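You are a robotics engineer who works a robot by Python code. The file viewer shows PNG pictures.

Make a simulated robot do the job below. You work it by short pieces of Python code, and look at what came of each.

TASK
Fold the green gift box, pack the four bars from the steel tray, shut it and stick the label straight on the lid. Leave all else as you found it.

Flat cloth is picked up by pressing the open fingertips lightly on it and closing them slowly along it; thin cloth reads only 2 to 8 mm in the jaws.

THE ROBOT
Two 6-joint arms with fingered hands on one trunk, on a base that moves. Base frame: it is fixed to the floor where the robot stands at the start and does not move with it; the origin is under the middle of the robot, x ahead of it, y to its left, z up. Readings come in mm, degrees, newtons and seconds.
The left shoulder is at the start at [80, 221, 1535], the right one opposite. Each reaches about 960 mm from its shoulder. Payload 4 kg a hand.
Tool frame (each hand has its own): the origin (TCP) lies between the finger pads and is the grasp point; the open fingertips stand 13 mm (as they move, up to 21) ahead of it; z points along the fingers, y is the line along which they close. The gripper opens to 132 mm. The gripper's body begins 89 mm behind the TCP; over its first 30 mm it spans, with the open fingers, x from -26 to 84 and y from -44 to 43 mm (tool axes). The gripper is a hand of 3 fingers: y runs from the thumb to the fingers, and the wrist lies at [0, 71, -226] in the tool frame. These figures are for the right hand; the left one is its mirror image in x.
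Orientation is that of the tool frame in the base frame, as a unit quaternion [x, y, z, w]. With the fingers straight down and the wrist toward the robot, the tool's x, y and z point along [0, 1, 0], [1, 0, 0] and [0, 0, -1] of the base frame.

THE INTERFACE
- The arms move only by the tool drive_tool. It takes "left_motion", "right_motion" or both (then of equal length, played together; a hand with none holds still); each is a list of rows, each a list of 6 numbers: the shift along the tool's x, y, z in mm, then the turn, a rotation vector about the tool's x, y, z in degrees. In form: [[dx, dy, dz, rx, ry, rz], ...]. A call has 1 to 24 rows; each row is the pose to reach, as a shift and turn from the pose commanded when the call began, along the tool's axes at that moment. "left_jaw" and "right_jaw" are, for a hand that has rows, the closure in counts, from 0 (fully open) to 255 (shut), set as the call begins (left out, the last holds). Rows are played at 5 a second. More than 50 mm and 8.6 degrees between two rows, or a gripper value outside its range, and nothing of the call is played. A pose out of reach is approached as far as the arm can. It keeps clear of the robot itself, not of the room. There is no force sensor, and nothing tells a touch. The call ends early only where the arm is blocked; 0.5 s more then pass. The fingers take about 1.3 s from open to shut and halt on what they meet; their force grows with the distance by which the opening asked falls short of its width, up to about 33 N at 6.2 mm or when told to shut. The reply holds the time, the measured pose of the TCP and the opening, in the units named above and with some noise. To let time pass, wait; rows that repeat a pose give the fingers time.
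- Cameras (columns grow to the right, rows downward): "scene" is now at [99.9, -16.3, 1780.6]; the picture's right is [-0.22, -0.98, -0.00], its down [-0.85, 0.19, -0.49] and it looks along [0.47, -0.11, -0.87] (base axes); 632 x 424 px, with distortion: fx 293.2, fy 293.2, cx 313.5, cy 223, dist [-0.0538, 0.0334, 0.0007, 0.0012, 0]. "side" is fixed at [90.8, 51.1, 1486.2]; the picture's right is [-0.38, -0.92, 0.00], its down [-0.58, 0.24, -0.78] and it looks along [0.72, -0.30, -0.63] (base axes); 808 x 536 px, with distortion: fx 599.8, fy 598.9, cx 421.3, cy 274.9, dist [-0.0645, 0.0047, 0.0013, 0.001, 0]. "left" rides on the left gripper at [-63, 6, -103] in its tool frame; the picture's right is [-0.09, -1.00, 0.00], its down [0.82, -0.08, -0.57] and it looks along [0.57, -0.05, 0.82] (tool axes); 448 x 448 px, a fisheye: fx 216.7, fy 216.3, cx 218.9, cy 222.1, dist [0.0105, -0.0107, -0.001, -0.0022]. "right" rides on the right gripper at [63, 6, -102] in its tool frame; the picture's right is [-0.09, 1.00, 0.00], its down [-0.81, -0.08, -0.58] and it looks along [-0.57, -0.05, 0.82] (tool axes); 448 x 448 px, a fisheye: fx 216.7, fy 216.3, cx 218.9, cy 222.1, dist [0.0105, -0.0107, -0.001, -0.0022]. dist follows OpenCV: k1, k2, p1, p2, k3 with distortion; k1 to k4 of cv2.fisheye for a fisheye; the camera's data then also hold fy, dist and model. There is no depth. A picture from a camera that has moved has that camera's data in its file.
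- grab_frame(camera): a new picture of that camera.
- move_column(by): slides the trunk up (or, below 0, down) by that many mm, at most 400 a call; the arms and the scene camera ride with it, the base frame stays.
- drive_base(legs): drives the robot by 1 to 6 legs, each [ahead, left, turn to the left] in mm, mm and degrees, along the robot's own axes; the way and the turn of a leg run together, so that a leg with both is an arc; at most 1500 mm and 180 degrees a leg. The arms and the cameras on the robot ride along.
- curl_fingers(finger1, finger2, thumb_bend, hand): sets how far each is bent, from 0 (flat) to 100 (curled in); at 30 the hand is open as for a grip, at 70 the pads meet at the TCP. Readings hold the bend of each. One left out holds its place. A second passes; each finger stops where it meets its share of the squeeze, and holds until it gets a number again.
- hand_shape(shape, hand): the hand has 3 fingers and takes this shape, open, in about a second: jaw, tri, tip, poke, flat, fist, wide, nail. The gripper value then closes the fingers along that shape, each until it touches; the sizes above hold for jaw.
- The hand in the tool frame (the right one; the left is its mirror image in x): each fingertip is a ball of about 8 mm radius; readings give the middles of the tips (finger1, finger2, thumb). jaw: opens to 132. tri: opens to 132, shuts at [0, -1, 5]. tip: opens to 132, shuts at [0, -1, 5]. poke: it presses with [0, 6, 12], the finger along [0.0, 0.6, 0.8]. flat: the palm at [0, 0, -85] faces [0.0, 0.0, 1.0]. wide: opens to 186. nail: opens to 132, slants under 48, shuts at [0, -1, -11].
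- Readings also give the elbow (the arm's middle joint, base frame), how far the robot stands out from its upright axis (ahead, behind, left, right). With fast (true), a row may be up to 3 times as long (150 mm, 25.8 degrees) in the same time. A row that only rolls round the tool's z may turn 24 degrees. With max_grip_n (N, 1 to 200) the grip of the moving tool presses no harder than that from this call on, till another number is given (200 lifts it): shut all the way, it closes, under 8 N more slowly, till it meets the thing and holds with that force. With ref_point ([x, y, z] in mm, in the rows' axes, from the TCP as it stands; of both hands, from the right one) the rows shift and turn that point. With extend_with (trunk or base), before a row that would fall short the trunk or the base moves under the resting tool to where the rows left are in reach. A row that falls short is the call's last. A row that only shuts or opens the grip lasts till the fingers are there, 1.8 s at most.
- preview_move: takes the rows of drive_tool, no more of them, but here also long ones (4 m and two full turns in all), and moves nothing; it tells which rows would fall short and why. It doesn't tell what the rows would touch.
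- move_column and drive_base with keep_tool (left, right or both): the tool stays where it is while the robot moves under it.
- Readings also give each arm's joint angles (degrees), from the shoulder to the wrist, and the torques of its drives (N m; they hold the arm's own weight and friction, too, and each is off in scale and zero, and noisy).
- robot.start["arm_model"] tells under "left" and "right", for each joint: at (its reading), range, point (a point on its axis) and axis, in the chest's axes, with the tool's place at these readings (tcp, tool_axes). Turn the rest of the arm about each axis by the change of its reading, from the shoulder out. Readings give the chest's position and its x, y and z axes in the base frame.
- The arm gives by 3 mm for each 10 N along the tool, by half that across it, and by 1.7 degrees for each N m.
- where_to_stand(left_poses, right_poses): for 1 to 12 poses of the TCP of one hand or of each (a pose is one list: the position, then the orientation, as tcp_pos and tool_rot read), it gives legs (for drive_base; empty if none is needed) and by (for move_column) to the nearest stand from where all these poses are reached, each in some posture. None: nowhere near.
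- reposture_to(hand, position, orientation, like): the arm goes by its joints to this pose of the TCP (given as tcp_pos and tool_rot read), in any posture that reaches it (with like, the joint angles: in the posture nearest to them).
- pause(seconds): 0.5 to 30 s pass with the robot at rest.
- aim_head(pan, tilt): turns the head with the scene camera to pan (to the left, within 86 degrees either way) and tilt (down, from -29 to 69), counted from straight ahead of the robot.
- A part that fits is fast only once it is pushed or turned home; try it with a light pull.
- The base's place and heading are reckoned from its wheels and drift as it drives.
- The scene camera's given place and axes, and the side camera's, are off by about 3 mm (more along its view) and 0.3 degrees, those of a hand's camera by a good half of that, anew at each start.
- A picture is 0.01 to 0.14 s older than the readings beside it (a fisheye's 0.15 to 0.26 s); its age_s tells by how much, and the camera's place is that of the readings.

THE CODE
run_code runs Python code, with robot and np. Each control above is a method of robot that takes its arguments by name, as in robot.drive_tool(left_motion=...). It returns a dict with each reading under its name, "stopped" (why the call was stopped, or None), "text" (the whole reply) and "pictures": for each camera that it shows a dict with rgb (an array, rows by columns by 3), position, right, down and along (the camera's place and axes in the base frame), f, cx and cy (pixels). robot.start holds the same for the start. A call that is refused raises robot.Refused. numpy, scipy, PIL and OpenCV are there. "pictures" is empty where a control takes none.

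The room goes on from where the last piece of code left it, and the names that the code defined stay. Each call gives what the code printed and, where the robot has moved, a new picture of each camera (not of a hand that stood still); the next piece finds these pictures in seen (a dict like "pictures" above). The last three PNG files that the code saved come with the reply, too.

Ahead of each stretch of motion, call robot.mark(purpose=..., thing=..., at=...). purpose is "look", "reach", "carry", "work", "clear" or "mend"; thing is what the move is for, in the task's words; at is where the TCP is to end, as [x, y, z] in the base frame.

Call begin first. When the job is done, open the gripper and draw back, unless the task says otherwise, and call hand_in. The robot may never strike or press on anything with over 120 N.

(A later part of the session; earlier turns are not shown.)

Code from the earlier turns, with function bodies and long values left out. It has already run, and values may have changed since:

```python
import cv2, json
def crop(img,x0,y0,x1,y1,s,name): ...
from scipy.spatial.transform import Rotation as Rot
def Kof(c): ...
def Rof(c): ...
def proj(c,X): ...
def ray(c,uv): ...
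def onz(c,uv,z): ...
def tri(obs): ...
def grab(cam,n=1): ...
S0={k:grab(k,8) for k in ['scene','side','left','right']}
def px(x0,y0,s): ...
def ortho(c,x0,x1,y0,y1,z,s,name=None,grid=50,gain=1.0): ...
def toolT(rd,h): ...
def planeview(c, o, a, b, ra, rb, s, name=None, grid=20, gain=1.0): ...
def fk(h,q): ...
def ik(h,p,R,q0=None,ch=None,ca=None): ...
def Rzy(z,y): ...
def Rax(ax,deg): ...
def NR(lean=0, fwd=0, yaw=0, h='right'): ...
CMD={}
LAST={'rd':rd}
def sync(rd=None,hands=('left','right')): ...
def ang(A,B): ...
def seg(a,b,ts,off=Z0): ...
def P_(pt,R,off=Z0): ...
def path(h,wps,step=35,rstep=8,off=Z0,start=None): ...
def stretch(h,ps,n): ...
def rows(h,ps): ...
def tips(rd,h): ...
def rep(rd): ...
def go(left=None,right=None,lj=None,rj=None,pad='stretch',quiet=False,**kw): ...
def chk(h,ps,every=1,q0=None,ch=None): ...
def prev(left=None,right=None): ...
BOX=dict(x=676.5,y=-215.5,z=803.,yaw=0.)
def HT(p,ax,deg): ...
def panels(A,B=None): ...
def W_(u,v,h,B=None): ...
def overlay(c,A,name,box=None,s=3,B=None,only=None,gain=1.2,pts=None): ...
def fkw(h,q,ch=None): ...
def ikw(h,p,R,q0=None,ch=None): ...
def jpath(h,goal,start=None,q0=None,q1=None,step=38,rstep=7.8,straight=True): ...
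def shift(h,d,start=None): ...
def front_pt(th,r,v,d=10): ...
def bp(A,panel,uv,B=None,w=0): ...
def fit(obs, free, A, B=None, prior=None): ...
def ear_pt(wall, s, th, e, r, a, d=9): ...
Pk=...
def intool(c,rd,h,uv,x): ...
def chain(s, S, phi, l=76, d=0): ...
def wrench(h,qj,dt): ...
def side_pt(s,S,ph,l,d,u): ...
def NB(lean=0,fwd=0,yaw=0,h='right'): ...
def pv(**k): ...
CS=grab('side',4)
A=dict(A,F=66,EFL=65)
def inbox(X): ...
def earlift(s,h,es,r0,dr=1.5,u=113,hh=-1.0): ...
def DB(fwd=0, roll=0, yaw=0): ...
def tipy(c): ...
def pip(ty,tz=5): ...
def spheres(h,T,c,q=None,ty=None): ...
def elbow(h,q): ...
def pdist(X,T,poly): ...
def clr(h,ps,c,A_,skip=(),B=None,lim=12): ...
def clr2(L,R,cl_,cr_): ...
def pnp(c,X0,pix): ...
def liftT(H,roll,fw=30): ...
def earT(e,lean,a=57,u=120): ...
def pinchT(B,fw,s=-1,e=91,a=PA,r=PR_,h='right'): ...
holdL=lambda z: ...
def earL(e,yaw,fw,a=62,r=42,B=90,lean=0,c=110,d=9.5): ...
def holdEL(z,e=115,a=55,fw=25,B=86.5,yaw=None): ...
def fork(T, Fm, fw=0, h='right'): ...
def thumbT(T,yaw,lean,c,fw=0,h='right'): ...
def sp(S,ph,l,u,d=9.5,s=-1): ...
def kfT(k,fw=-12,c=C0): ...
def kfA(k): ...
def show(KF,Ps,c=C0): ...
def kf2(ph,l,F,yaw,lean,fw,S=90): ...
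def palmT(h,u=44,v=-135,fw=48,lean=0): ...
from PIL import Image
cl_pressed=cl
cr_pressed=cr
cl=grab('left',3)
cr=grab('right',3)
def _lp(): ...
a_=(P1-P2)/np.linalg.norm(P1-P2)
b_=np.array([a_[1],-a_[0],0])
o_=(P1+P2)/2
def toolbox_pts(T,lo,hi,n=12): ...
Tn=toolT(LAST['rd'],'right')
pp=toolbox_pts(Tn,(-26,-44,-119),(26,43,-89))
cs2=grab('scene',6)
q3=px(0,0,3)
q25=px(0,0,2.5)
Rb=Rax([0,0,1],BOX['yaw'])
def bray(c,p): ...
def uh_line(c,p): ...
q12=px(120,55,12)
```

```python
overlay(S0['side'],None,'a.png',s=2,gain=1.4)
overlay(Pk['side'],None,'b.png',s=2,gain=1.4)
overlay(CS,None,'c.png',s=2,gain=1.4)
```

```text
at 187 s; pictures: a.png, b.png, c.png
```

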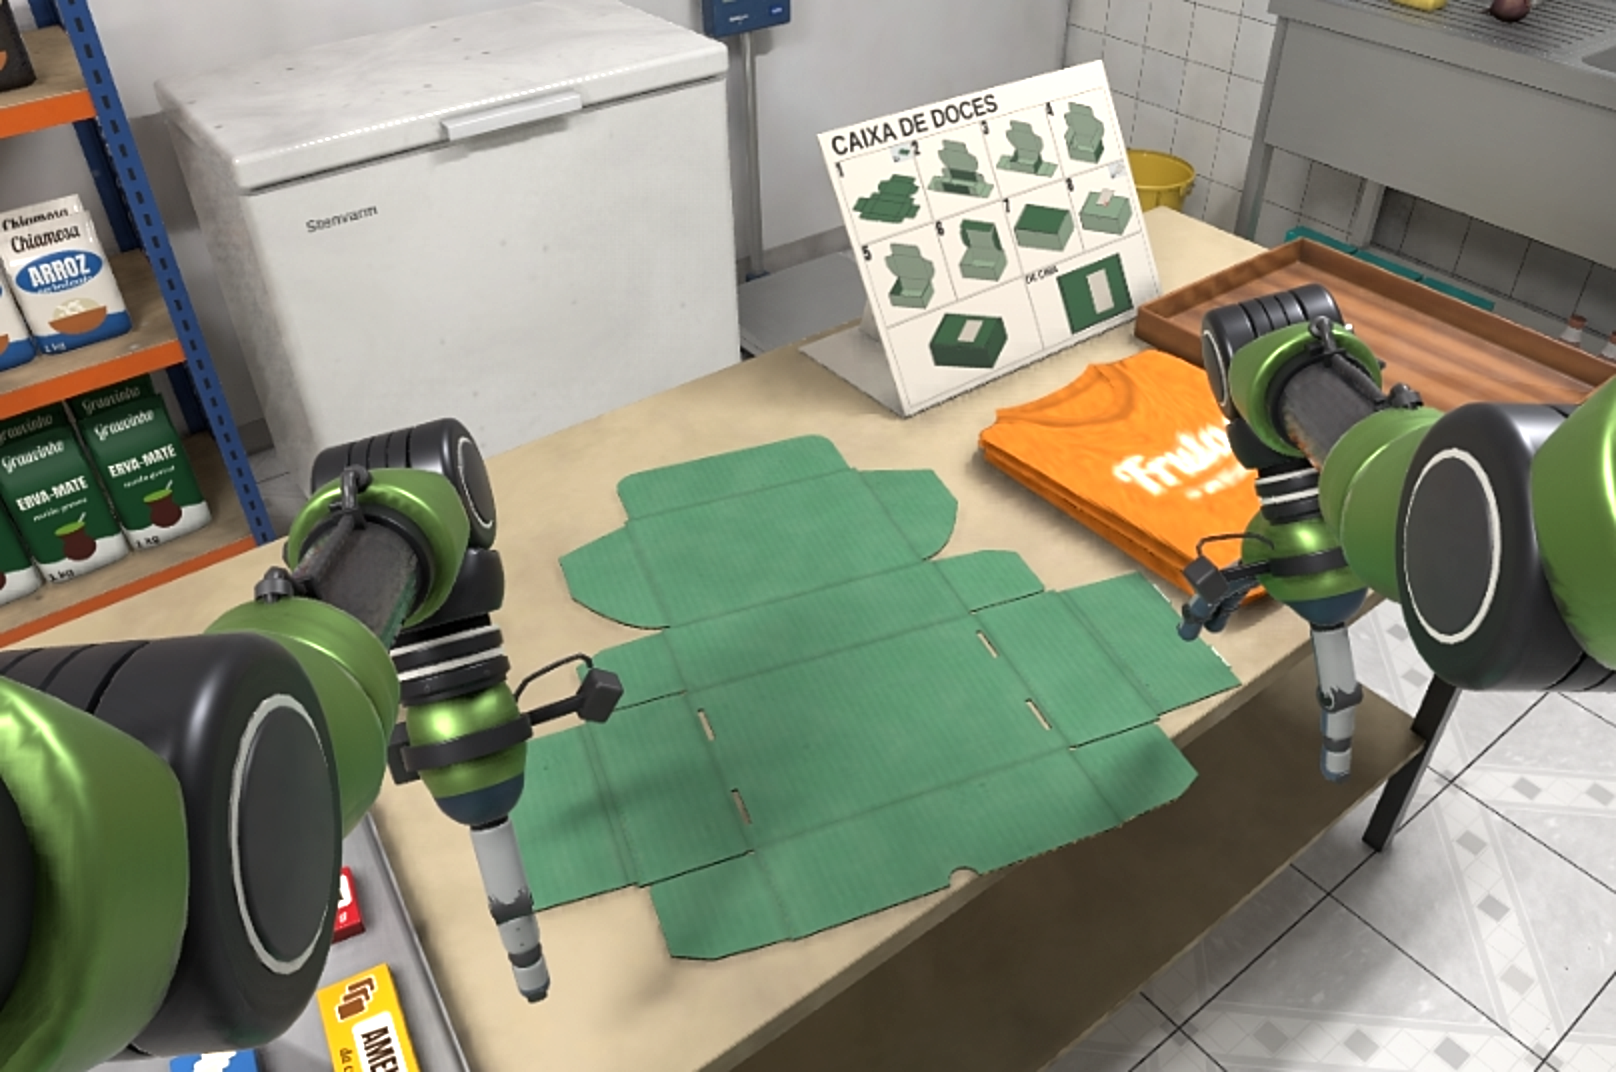

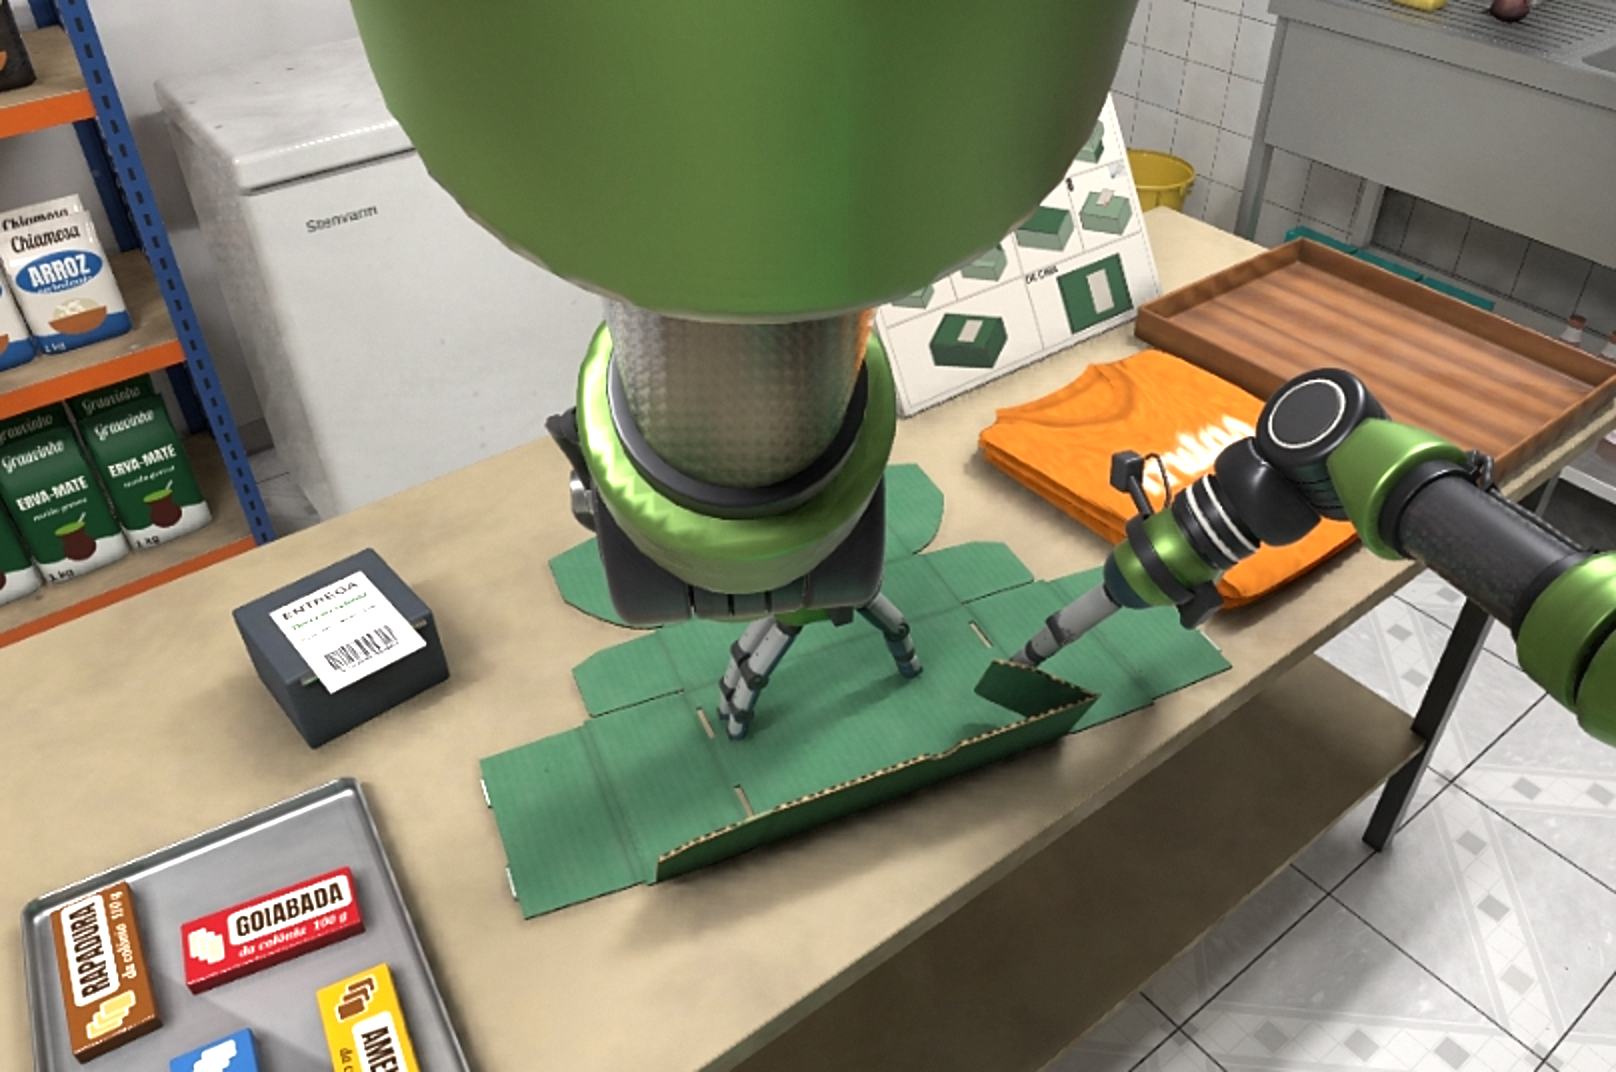

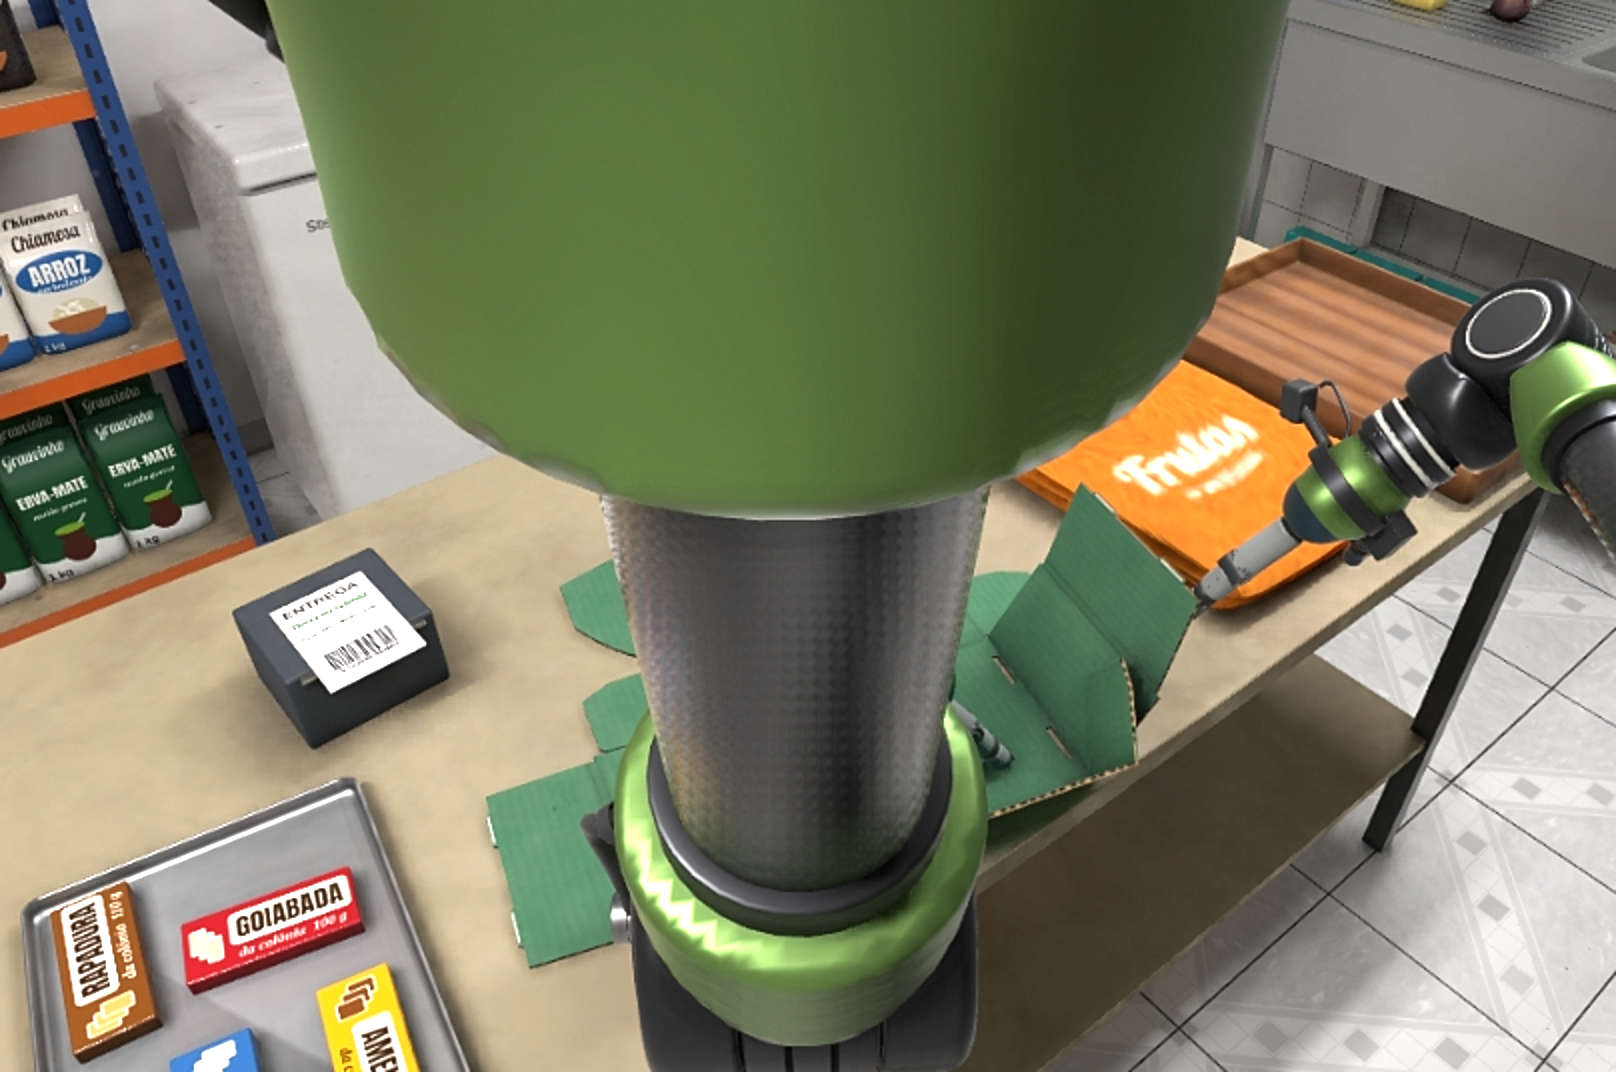

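```python
print(robot.start['left_joint torques'],robot.start['left_joint angles'],robot.start['right_joint torques'],robot.start['right_joint angles'])
def jac(h,q):
    q=np.array(q,float); p,R,_=fkw(h,q); J=np.zeros((6,7))
    for i in range(7):
        d=q.copy(); d[i]+=.1; p2,R2,_=fkw(h,d)
        J[:3,i]=(p2-p)/1000/np.radians(.1); J[3:,i]=Rot.from_matrix(R2@R.T).as_rotvec()/np.radians(.1)
    return J
np.set_printoptions(precision=2,suppress=True,linewidth=200)
q=[5.3,-5.8,0.0,85.4,62.1,-59.2,31.6]
J=jac('right',q); print(J)
dt=np.array([-0.64,1.33,-0.59,0.0,-0.97,0.47,-1.48])-np.array([0.44,8.59,-0.76,6.31,0.52,0.4,-0.24])
w=np.linalg.lstsq(J.T,-dt,rcond=None)[0]; print('wrench on hand at TCP',w,'res',J.T@w+dt)
qc,e=ikw('right',*palmT(15,v=-137,fw=56),q0=q); qm,e=ikw('right',np.array([701.7,-373.8,822.9]),Rot.from_rotvec(np.radians([-1.6,4.2,.2])).as_matrix()@palmT(15,v=-137,fw=56)[1],q0=q)
print('dq',qm-qc,'dt',dt)
qc,e=ikw('left',*CMD['left']); qm,e=ikw('left',*toolT(LAST['rd'],'left')); print('left dq',qm-qc)
np.set_printoptions(precision=1,suppress=True,linewidth=200)
```

```text
[1.4, 14.98, -0.55, 7.76, 0.39, -0.62, 0.22] [-15.0, 35.6, 0.0, 39.2, 10.4, -113.3, 15.7] [-0.84, 18.19, -0.69, 5.14, -0.15, -0.53, -0.09] [23.4, 30.7, 0.0, 47.5, -16.3, -114.8, -25.3]
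[[ 0.06  0.61  0.    0.24  0.03  0.14 -0.06]
 [-0.49 -0.06  0.   -0.02  0.11 -0.17 -0.01]
 [ 0.    0.49  0.    0.49  0.11  0.06 -0.07]
 [ 0.   -0.1   0.   -0.1   0.98 -0.2   0.5 ]
 [-0.   -1.    0.   -1.   -0.1  -0.45  0.71]
 [-1.    0.    0.    0.   -0.18 -0.87 -0.49]]
wrench on hand at TCP [ 2.26 -2.1  19.98 -0.08  4.01  0.1 ] res [-0.   -0.    0.17  0.   -0.   -0.   -0.  ]
dq [-0.31  1.05  0.    2.64 -6.53 -2.73  8.57] dt [-1.08 -7.26  0.17 -6.31 -1.49  0.07 -1.24]
left dq [-0.33  0.46  0.    0.73 -0.82 -1.38  0.5 ]
at 187 s; pictures: none, as the robot has not moved
```

```python
def circ(c,T,tipsl,name,box,s,r=8):
    im=overlay(c,None,name,box=box,s=s,gain=1.6)
    for t in tipsl:
        X=T[0]+T[1]@np.array(t,float); d=X-c['position']; d/=np.linalg.norm(d); a=np.cross(d,[0,0,1.]); a/=np.linalg.norm(a); b=np.cross(d,a)
        P=np.array([X+r*(np.cos(w)*a+np.sin(w)*b) for w in np.linspace(0,6.28,30)])
        for q in (proj(c,P)-box[:2]+.5)*s-.5: cv2.circle(im,(int(q[0]),int(q[1])),1,(255,255,0),-1)
    Image.fromarray(im).save(name)
T0=toolT(robot.start,'right')
circ(S0['right'],T0,robot.start['right_fingertips'],'a.png',(70,150,380,260),5)
circ(cr,toolT(LAST['rd'],'right'),LAST['rd']['right_fingertips'],'b.png',(70,150,380,260),5)
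print(T0[1].T@(np.array(S0['right']['position'])-T0[0]),Tn[1].T@(cr['position']-Tn[0]))
```

```text
[  64.1    3.6 -101.1] [  62.3    4.5 -102.2]
at 187 s; pictures: a.png, b.png
```

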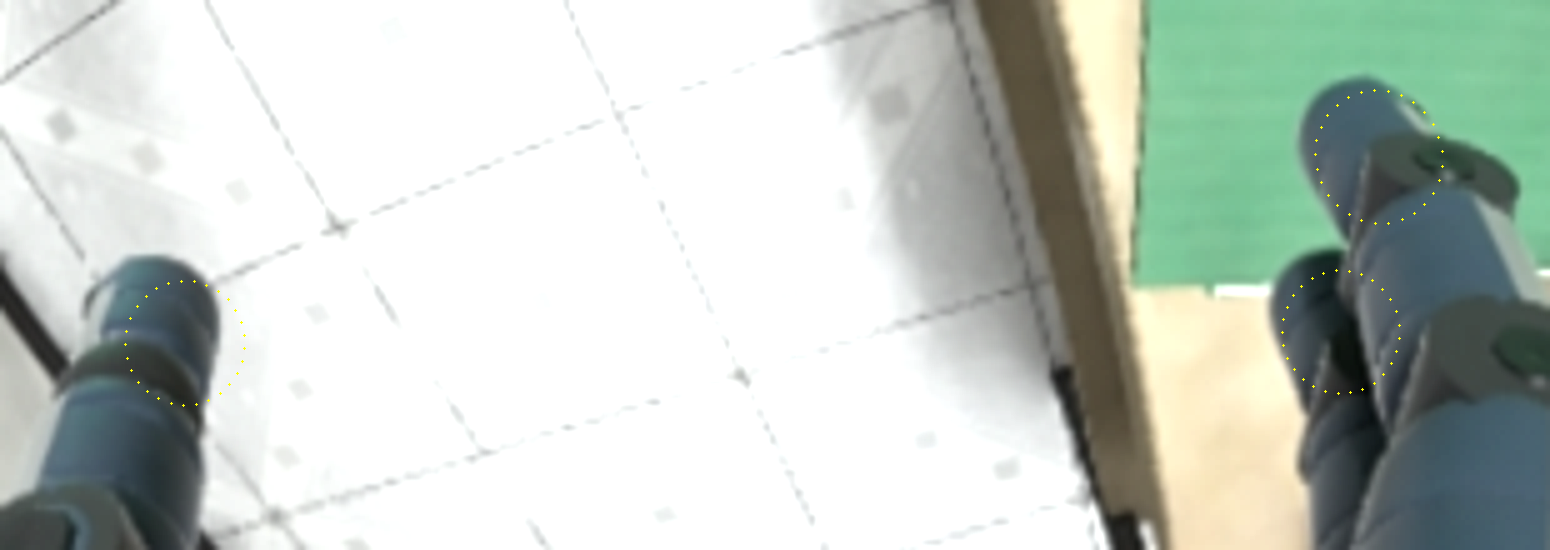

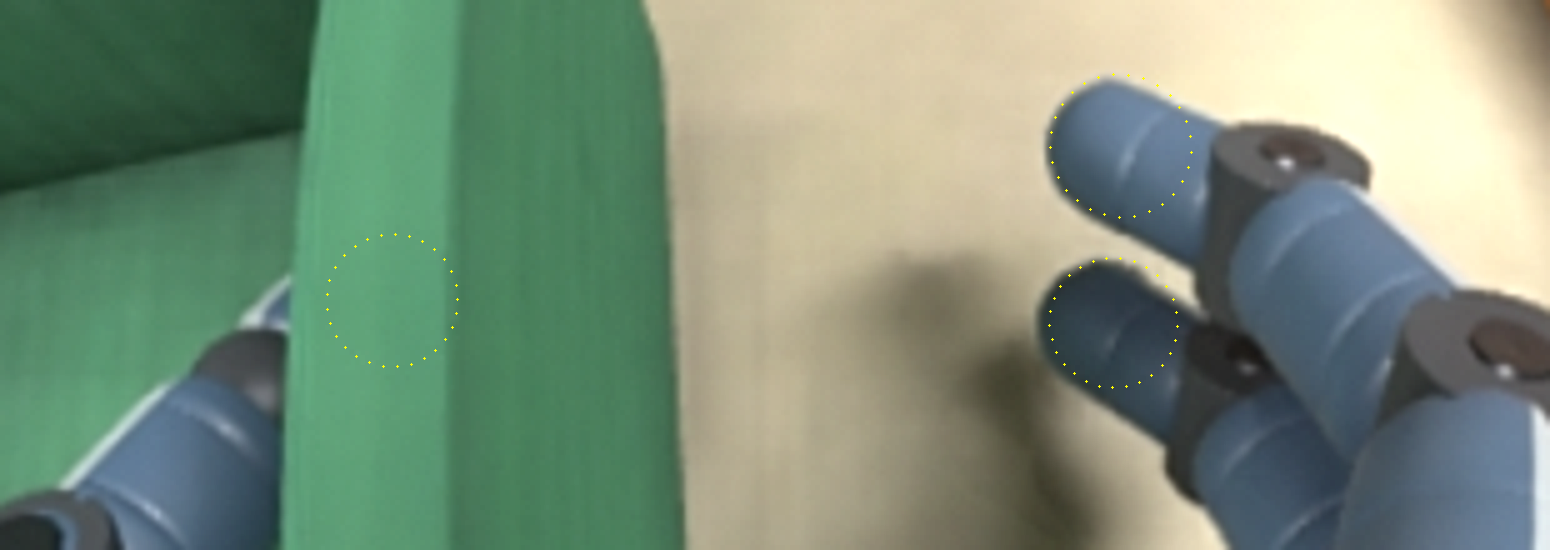

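```python
q12=px(120,55,12)
for c,pc,name in((cr_pressed,q12(595,208),'pressed'),(cr,q12(607,187),'now')):
    o,d=bray(c,pc); print(name,'cam',o,[ (h,(o+d*(h-o[2])/d[2]).round(1)[:2].tolist()) for h in(80,83,86,89)])
for p in [(322,443),(150,478),(10,517)]: print('back edge pressed',inbox(onz(cr_pressed,q25(*p),802)))
for p in [(505,600),(520,800),(528,930)]: print('bottom edge pressed',inbox(onz(cr_pressed,q25(*p),800.5)))
for z in(882,886,890):
    print(z,'mid',inbox(onz(cr_pressed,q25(398,560),z)),inbox(onz(cr_pressed,q25(314,560),z)),'near',inbox(onz(cr_pressed,q25(412,920),z)),inbox(onz(cr_pressed,q25(330,920),z)))
overlay(cr_pressed,None,'a.png',box=(60,300,260,400),s=7,gain=2.5)
overlay(cr,None,'b.png',box=(60,300,260,400),s=7,gain=2.5)
```

```text
pressed cam [   6.2 -145.1  133.9] [(80, [91.4, -125.0]), (83, [86.6, -126.1]), (86, [81.9, -127.2]), (89, [77.2, -128.4])]
now cam [   6.2 -143.   143.1] [(80, [102.9, -120.4]), (83, [98.3, -121.5]), (86, [93.7, -122.6]), (89, [89.1, -123.7])]
back edge pressed [[ 86.7 -72.6   0. ]]
back edge pressed [[84.7  0.4  0. ]]
back edge pressed [[ 81.6 105.7   0. ]]
bottom edge pressed [[  35.3 -128.1   -1.5]]
bottom edge pressed [[ -15.7 -129.6   -1.5]]
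bottom edge pressed [[ -51.3 -129.6   -1.5]]
882 mid [[  22.8 -126.7   80. ]] [[  23.5 -116.4   80. ]] near [[ -16.  -126.9   80. ]] [[ -17.2 -117.3   80. ]]
886 mid [[  21.6 -128.1   84. ]] [[  22.2 -118.5   84. ]] near [[ -14.3 -128.2   84. ]] [[ -15.4 -119.4   84. ]]
890 mid [[  20.3 -129.4   88. ]] [[  20.9 -120.7   88. ]] near [[ -12.7 -129.6   88. ]] [[ -13.7 -121.4   88. ]]
at 187 s; pictures: a.png, b.png
```

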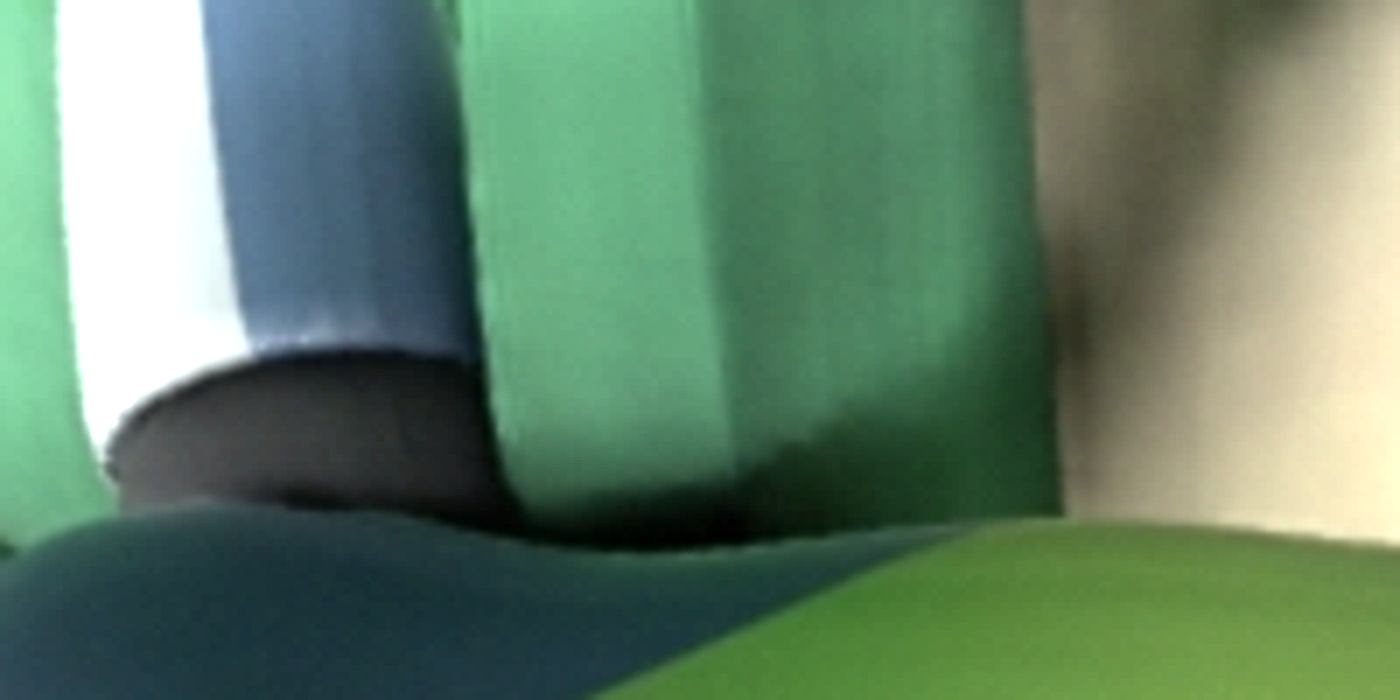

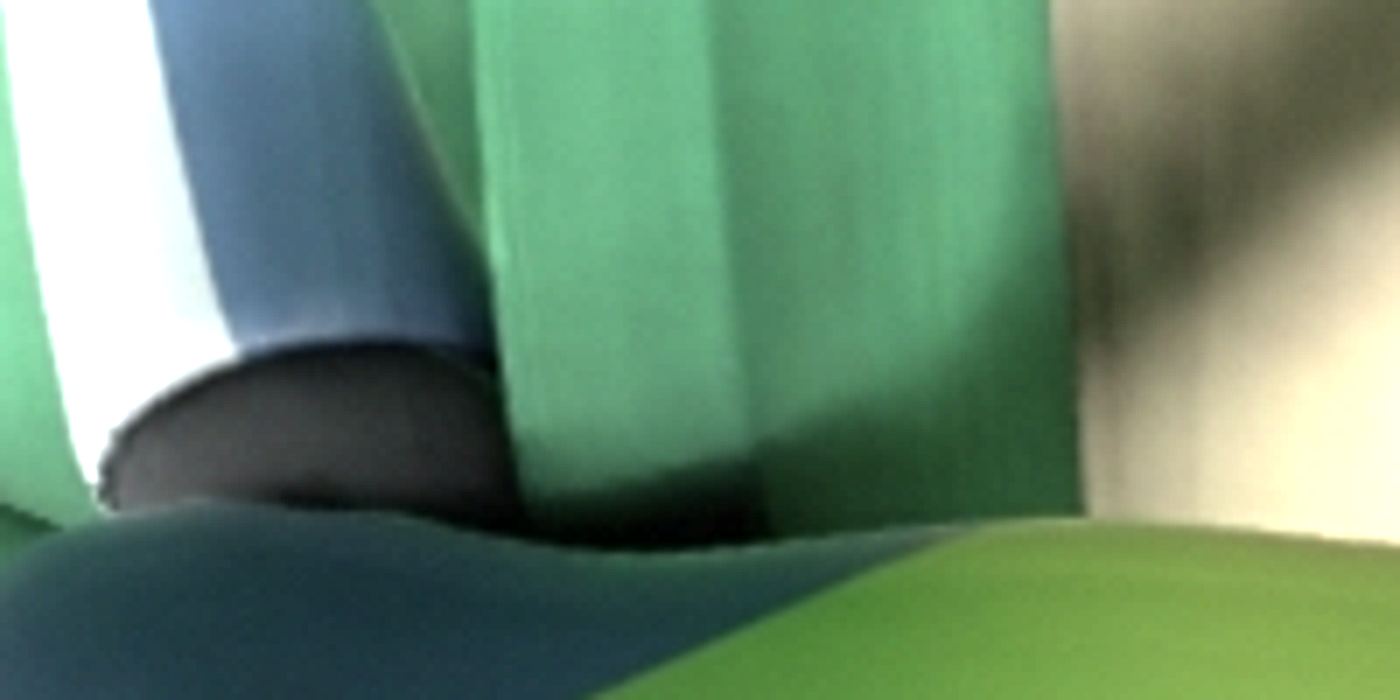

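```python
c=Pk['right']
im=planeview(c,o_,b_,-a_,(-40,90),(-180,-70),7,'a.png',grid=10,gain=1.4)
c=S0['right']
Q1=onz(c,q3(883,133),802); Q2=onz(c,q3(1263,283),802); a2=(Q2-Q1)/np.linalg.norm(Q2-Q1); b2=np.array([a2[1],-a2[0],0]); print(np.linalg.norm(Q2-Q1))
im=planeview(c,Q1,b2,-a2,(-40,90),(-10,100),7,'b.png',grid=10,gain=1.2)
overlay(cr_pressed,None,'c.png',box=(0,50,224,240),s=5,gain=2.5)
```

```text
169.24846722238502
at 187 s; pictures: a.png, b.png, c.png
```

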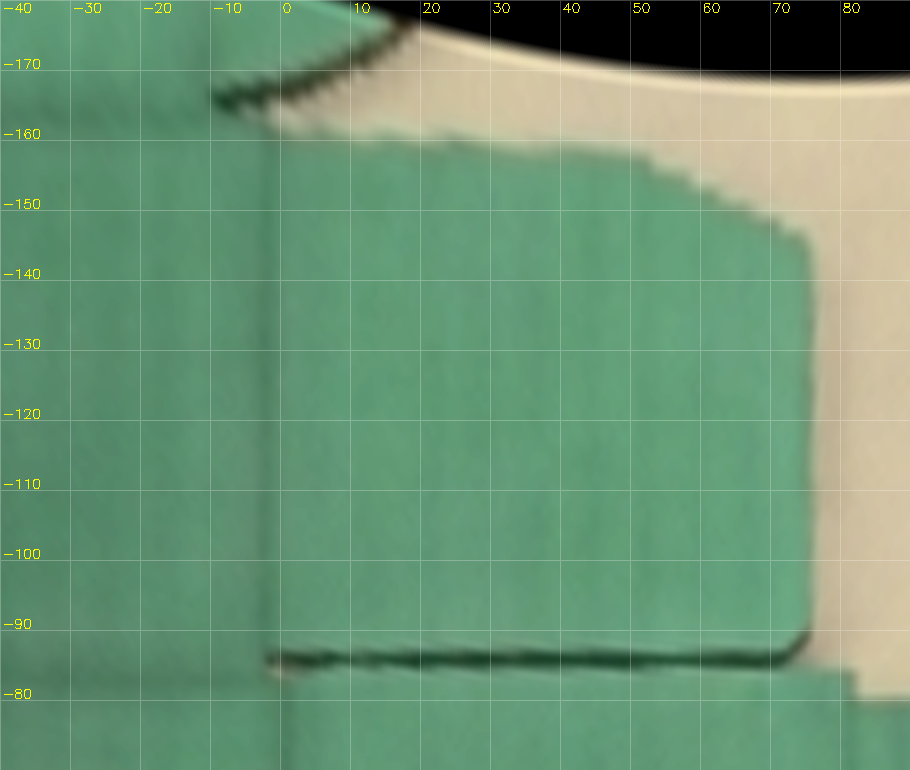

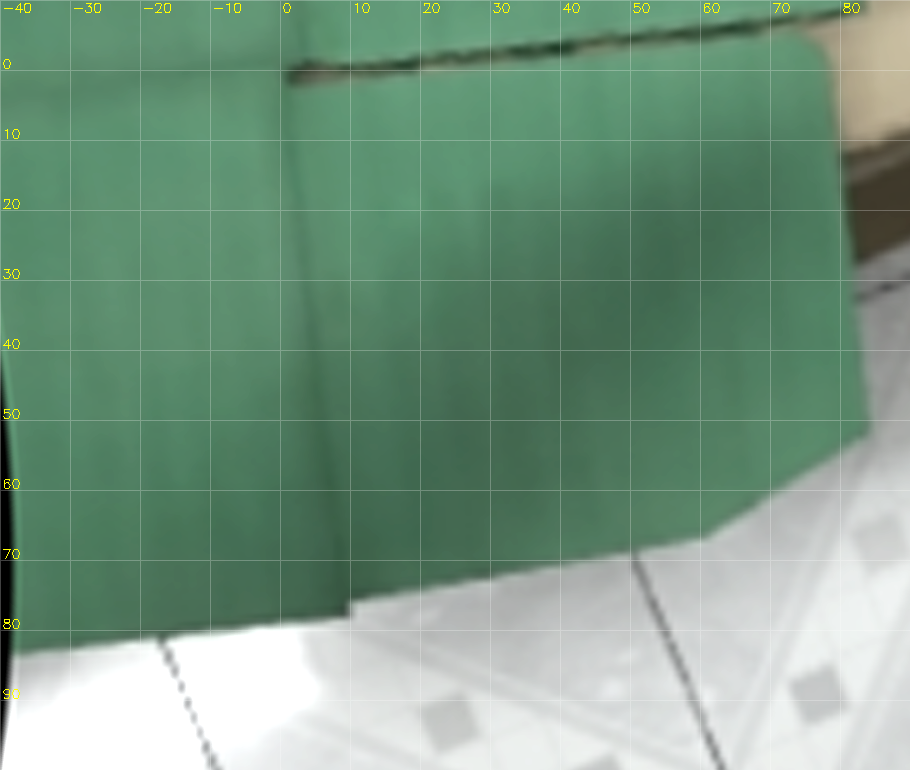

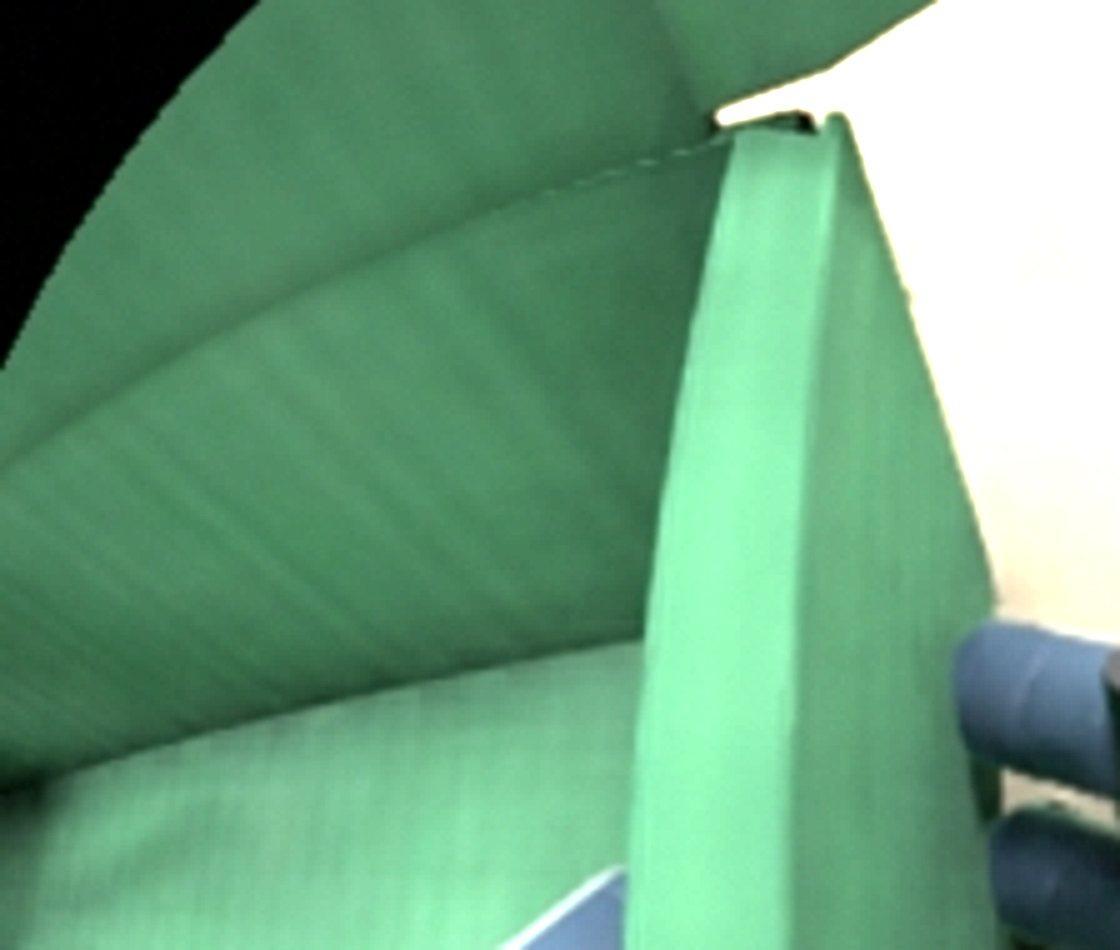

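```python
T1=palmT(23,v=-131,fw=47)
robot.mark(purpose='work',thing='right inner wall of the gift box',at=[float(x) for x in T1[0]])
ps=path('right',[T1],step=3,rstep=3)
rd=go(right=ps+[T1]*9,rj=255,max_grip_n=12)
cl=grab('left',3); cr=grab('right',3)
overlay(cl,None,'b.png',box=(350,275,448,385),s=10,gain=2.2)
Image.fromarray(cr['rgb'].astype(np.uint8)).resize((1120,1120),Image.LANCZOS).save('c.png')
print(inbox(tips(rd,'right')))
```

```text
t 189.9 stopped None chest [127.9, -215.8, 1440.1]
left tcp [ 660.9 -126.1  818.6] err [ 2.9 -1.6  7.1] aerr [ 0.7  0.1 -0.1] w 12.7 q [-20.5, -3.7, 0.0, 93.3, 8.4, -44.6, 131.6]
   tips [[661.7, -106.6, 820.4], [639.5, -110.2, 811.1], [656.3, -121.0, 820.5]] local [[-11.1, 15.8, 3.5], [11.4, 25.0, 3.2], [0.1, 6.8, -2.1]] tq [-0.36, 1.05, -0.51, 0.31, 1.63, -0.88, 1.32]
right tcp [ 697.1 -368.6  826.3] err [ 0.2 -3.5  1.3] aerr [ 0.9 -0.3  1.2] w 20.2 q [4.8, -5.1, 0.0, 87.2, 59.6, -63.1, 38.2]
   tips [[709.4, -370.8, 831.3], [693.3, -373.6, 814.2], [695.1, -336.6, 824.1]] local [[11.7, 4.1, 5.3], [-11.9, 4.5, 4.8], [0.1, -31.9, 4.1]] tq [-3.86, 8.43, -0.61, 5.3, 0.97, -0.2, -0.13]
[[  55.6 -138.4   29.3]
 [  39.2 -138.9   12.2]
 [  46.1 -102.5   22.1]]
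at 190 s; pictures: scene, right, side, b.png, c.png
```

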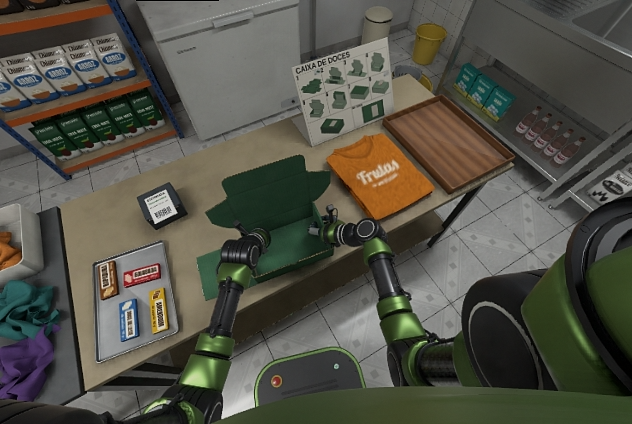

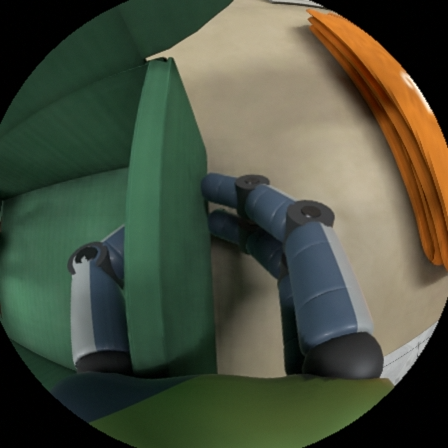

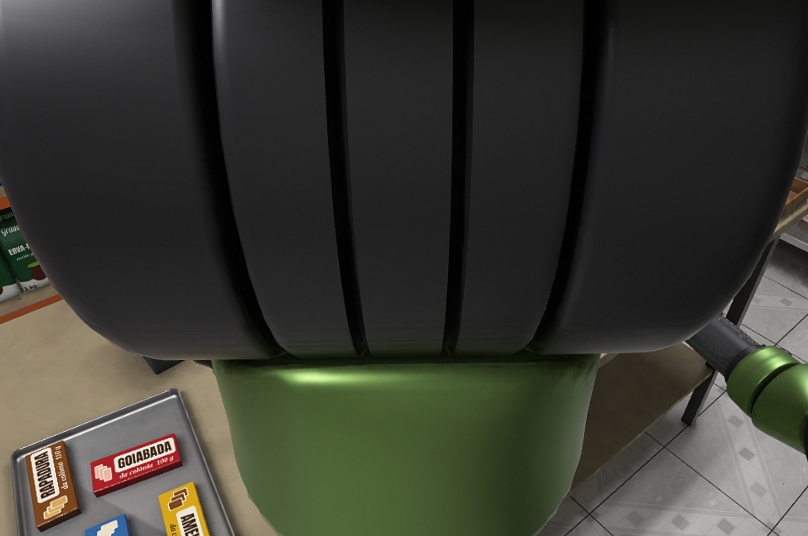

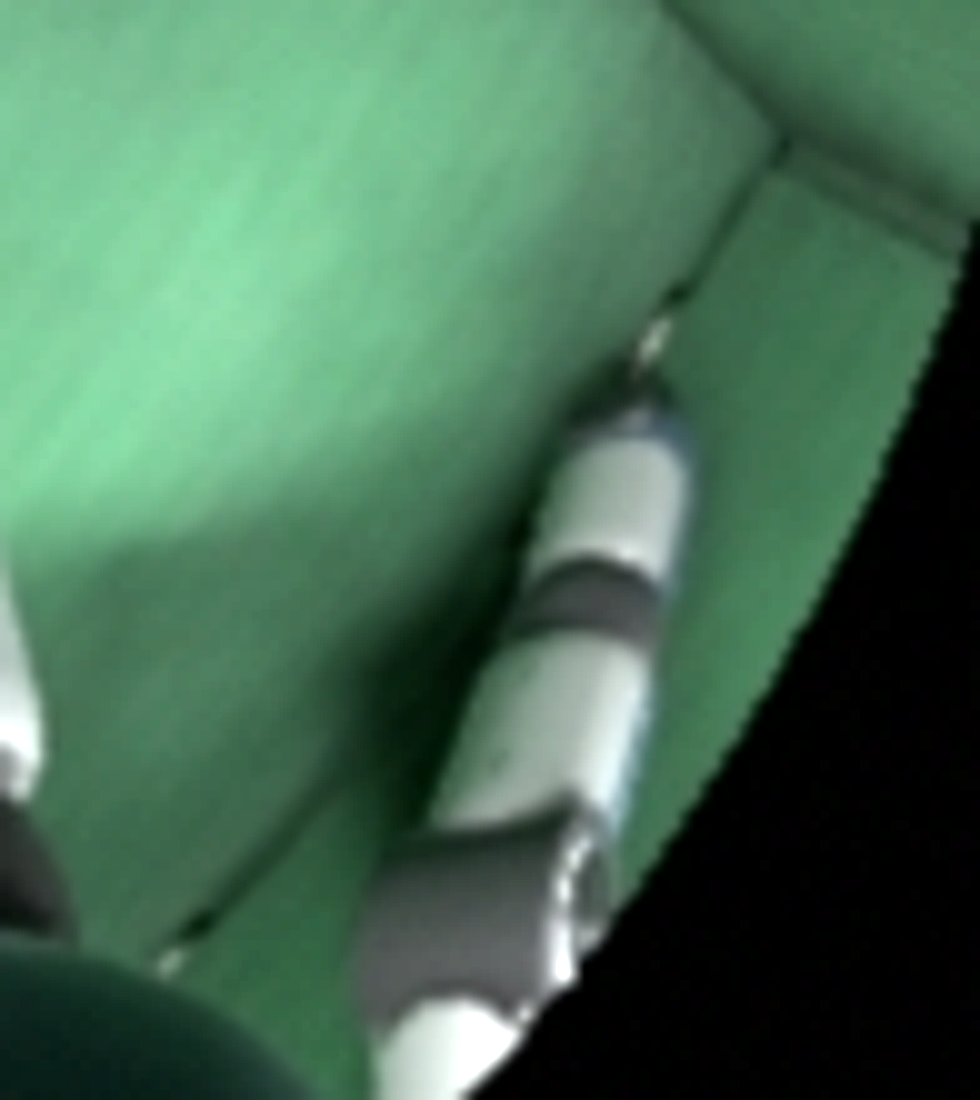

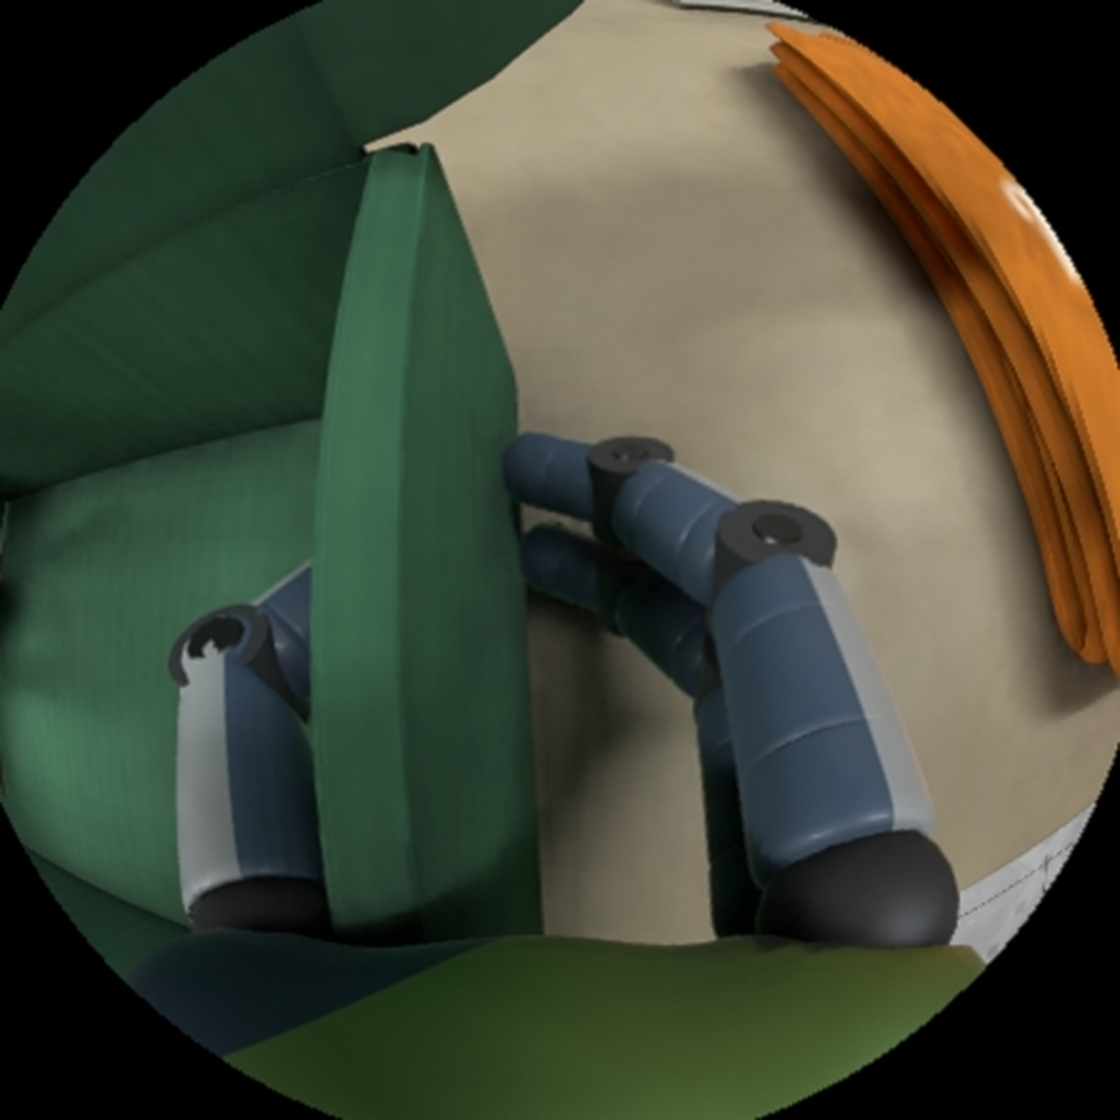

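```python
o,d=bray(cr,q25(431,144)); print('cam',o,[ (h,(o+d*(h-o[2])/d[2]).round(1)[:2].tolist()) for h in(80,83,86,89)])
for z in(800.5,804,808): print(z,'far bottom',inbox(onz(cr,q25(517,385),z)),inbox(onz(cr,q25(543,925),z)))
for p in [(320,418),(150,457),(10,498)]: print('back edge',inbox(onz(cr,q25(*p),802)))
Tn=toolT(LAST['rd'],'right')
for z in(882,886,890):
    X=[onz(cr,q25(*p),z) for p in[(399,560),(313,560),(412,920),(330,920)]]
    print(z,inbox(X).round(1).tolist(),'tool',((np.array(X[2:])-Tn[0])@Tn[1]).round(1).tolist())
for nm,c_,p in(('pressed',cl_pressed,(735,105)),('now',cl,(790,140))):
    o,d=bray(c_,px(350,275,10)(*p)); print(nm,o,[ (v,(o+d*(v-o[1])/d[1]).round(1)[[0,2]].tolist()) for v in(-114,-118,-122)])
```

```text
cam [  10.3 -142.5  139. ] [(80, [102.8, -120.5]), (83, [98.1, -121.6]), (86, [93.4, -122.8]), (89, [88.7, -123.9])]
800.5 far bottom [[  93.7 -126.    -1.5]] [[ -60.6 -126.4   -1.5]]
804 far bottom [[  91.6 -126.4    2. ]] [[ -58.8 -126.8    2. ]]
808 far bottom [[  89.3 -126.9    6. ]] [[ -56.8 -127.3    6. ]]
back edge [[ 90.2 -62.7   0. ]]
back edge [[88.4 14.2  0. ]]
back edge [[ 87.5 131.4   0. ]]
882 [[23.9, -120.9, 80.0], [24.6, -109.3, 80.0], [-19.6, -120.2, 80.0], [-21.3, -109.0, 80.0]] tool [[-1.8, -16.4, -83.9], [-2.9, -27.6, -84.8]]
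886 [[23.0, -122.4, 84.0], [23.7, -111.6, 84.0], [-17.6, -121.7, 84.0], [-19.1, -111.3, 84.0]] tool [[2.5, -14.9, -85.2], [1.5, -25.4, -86.0]]
890 [[22.1, -123.8, 88.0], [22.7, -113.8, 88.0], [-15.6, -123.2, 88.0], [-17.0, -113.6, 88.0]] tool [[6.8, -13.4, -86.4], [5.9, -23.1, -87.2]]
pressed [ 51.6 121.  136.6] [(-114, [85.0, 9.1]), (-118, [85.6, 6.9]), (-122, [86.2, 4.8])]
now [ 51.8 122.5 136.3] [(-114, [85.3, 16.1]), (-118, [85.9, 14.1]), (-122, [86.4, 12.1])]
at 190 s; pictures: none, as the robot has not moved
```

```python
T1=palmT(19.5,u=44,v=-134,fw=29)
robot.mark(purpose='work',thing='right inner wall of the gift box',at=[float(x) for x in T1[0]])
ps=path('right',[T1],step=3,rstep=3.2)
chk('right',ps,every=3)
clr2([CMD['left']],ps,255,200)
rd=go(right=ps+[T1]*3,rj=255,max_grip_n=18)
cl=grab('left',3); cr=grab('right',3)
overlay(cl,None,'b.png',box=(350,275,448,385),s=10,gain=2.2)
Image.fromarray(cr['rgb'].astype(np.uint8)).resize((1120,1120),Image.LANCZOS).save('c.png')
print(inbox(tips(rd,'right')))
```

```text
right 6 rows; worst 0.0 qmin [  2.3  -1.4   0.   85.2  46.6 -74.4  51.6] qmax [  2.9   2.7   0.   86.9  51.4 -67.5  61.2] end [  2.3   2.7   0.   85.2  46.6 -74.4  61.2]
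hands (126.6, 0, 'th6', 'th4')
t 192.3 stopped None chest [130.1, -215.1, 1439.4]
left tcp [ 660.3 -125.7  818.4] err [ 2.3 -1.2  6.9] aerr [ 0.7  0.1 -0.1] w 12.7 q [-20.6, -3.7, 0.0, 93.4, 8.2, -44.9, 131.9]
   tips [[661.1, -106.2, 820.2], [638.0, -110.0, 811.8], [655.7, -120.6, 820.3]] local [[-11.1, 15.8, 3.5], [11.8, 25.4, 2.0], [0.1, 6.8, -2.1]] tq [0.7, 1.67, -0.6, 0.26, 1.46, -0.54, 1.05]
right tcp [ 696.8 -370.1  821.4] err [-0.6 -2.  -0.1] aerr [ 0.  -0.2 -0.1] w 10.7 q [2.5, 1.8, 0.0, 86.6, 46.6, -74.5, 61.0]
   tips [[708.2, -365.2, 824.5], [688.4, -369.0, 811.8], [694.8, -346.6, 818.4]] local [[12.0, -3.3, 3.1], [-11.8, -2.2, 4.4], [-0.4, -23.6, 3.2]] tq [-1.98, 10.97, -0.59, 5.83, 0.92, -0.24, -0.09]
[[  55.2 -132.6   22.5]
 [  35.  -133.7    9.8]
 [  44.4 -112.3   16.4]]
at 192 s; pictures: scene, right, side, b.png, c.png
```

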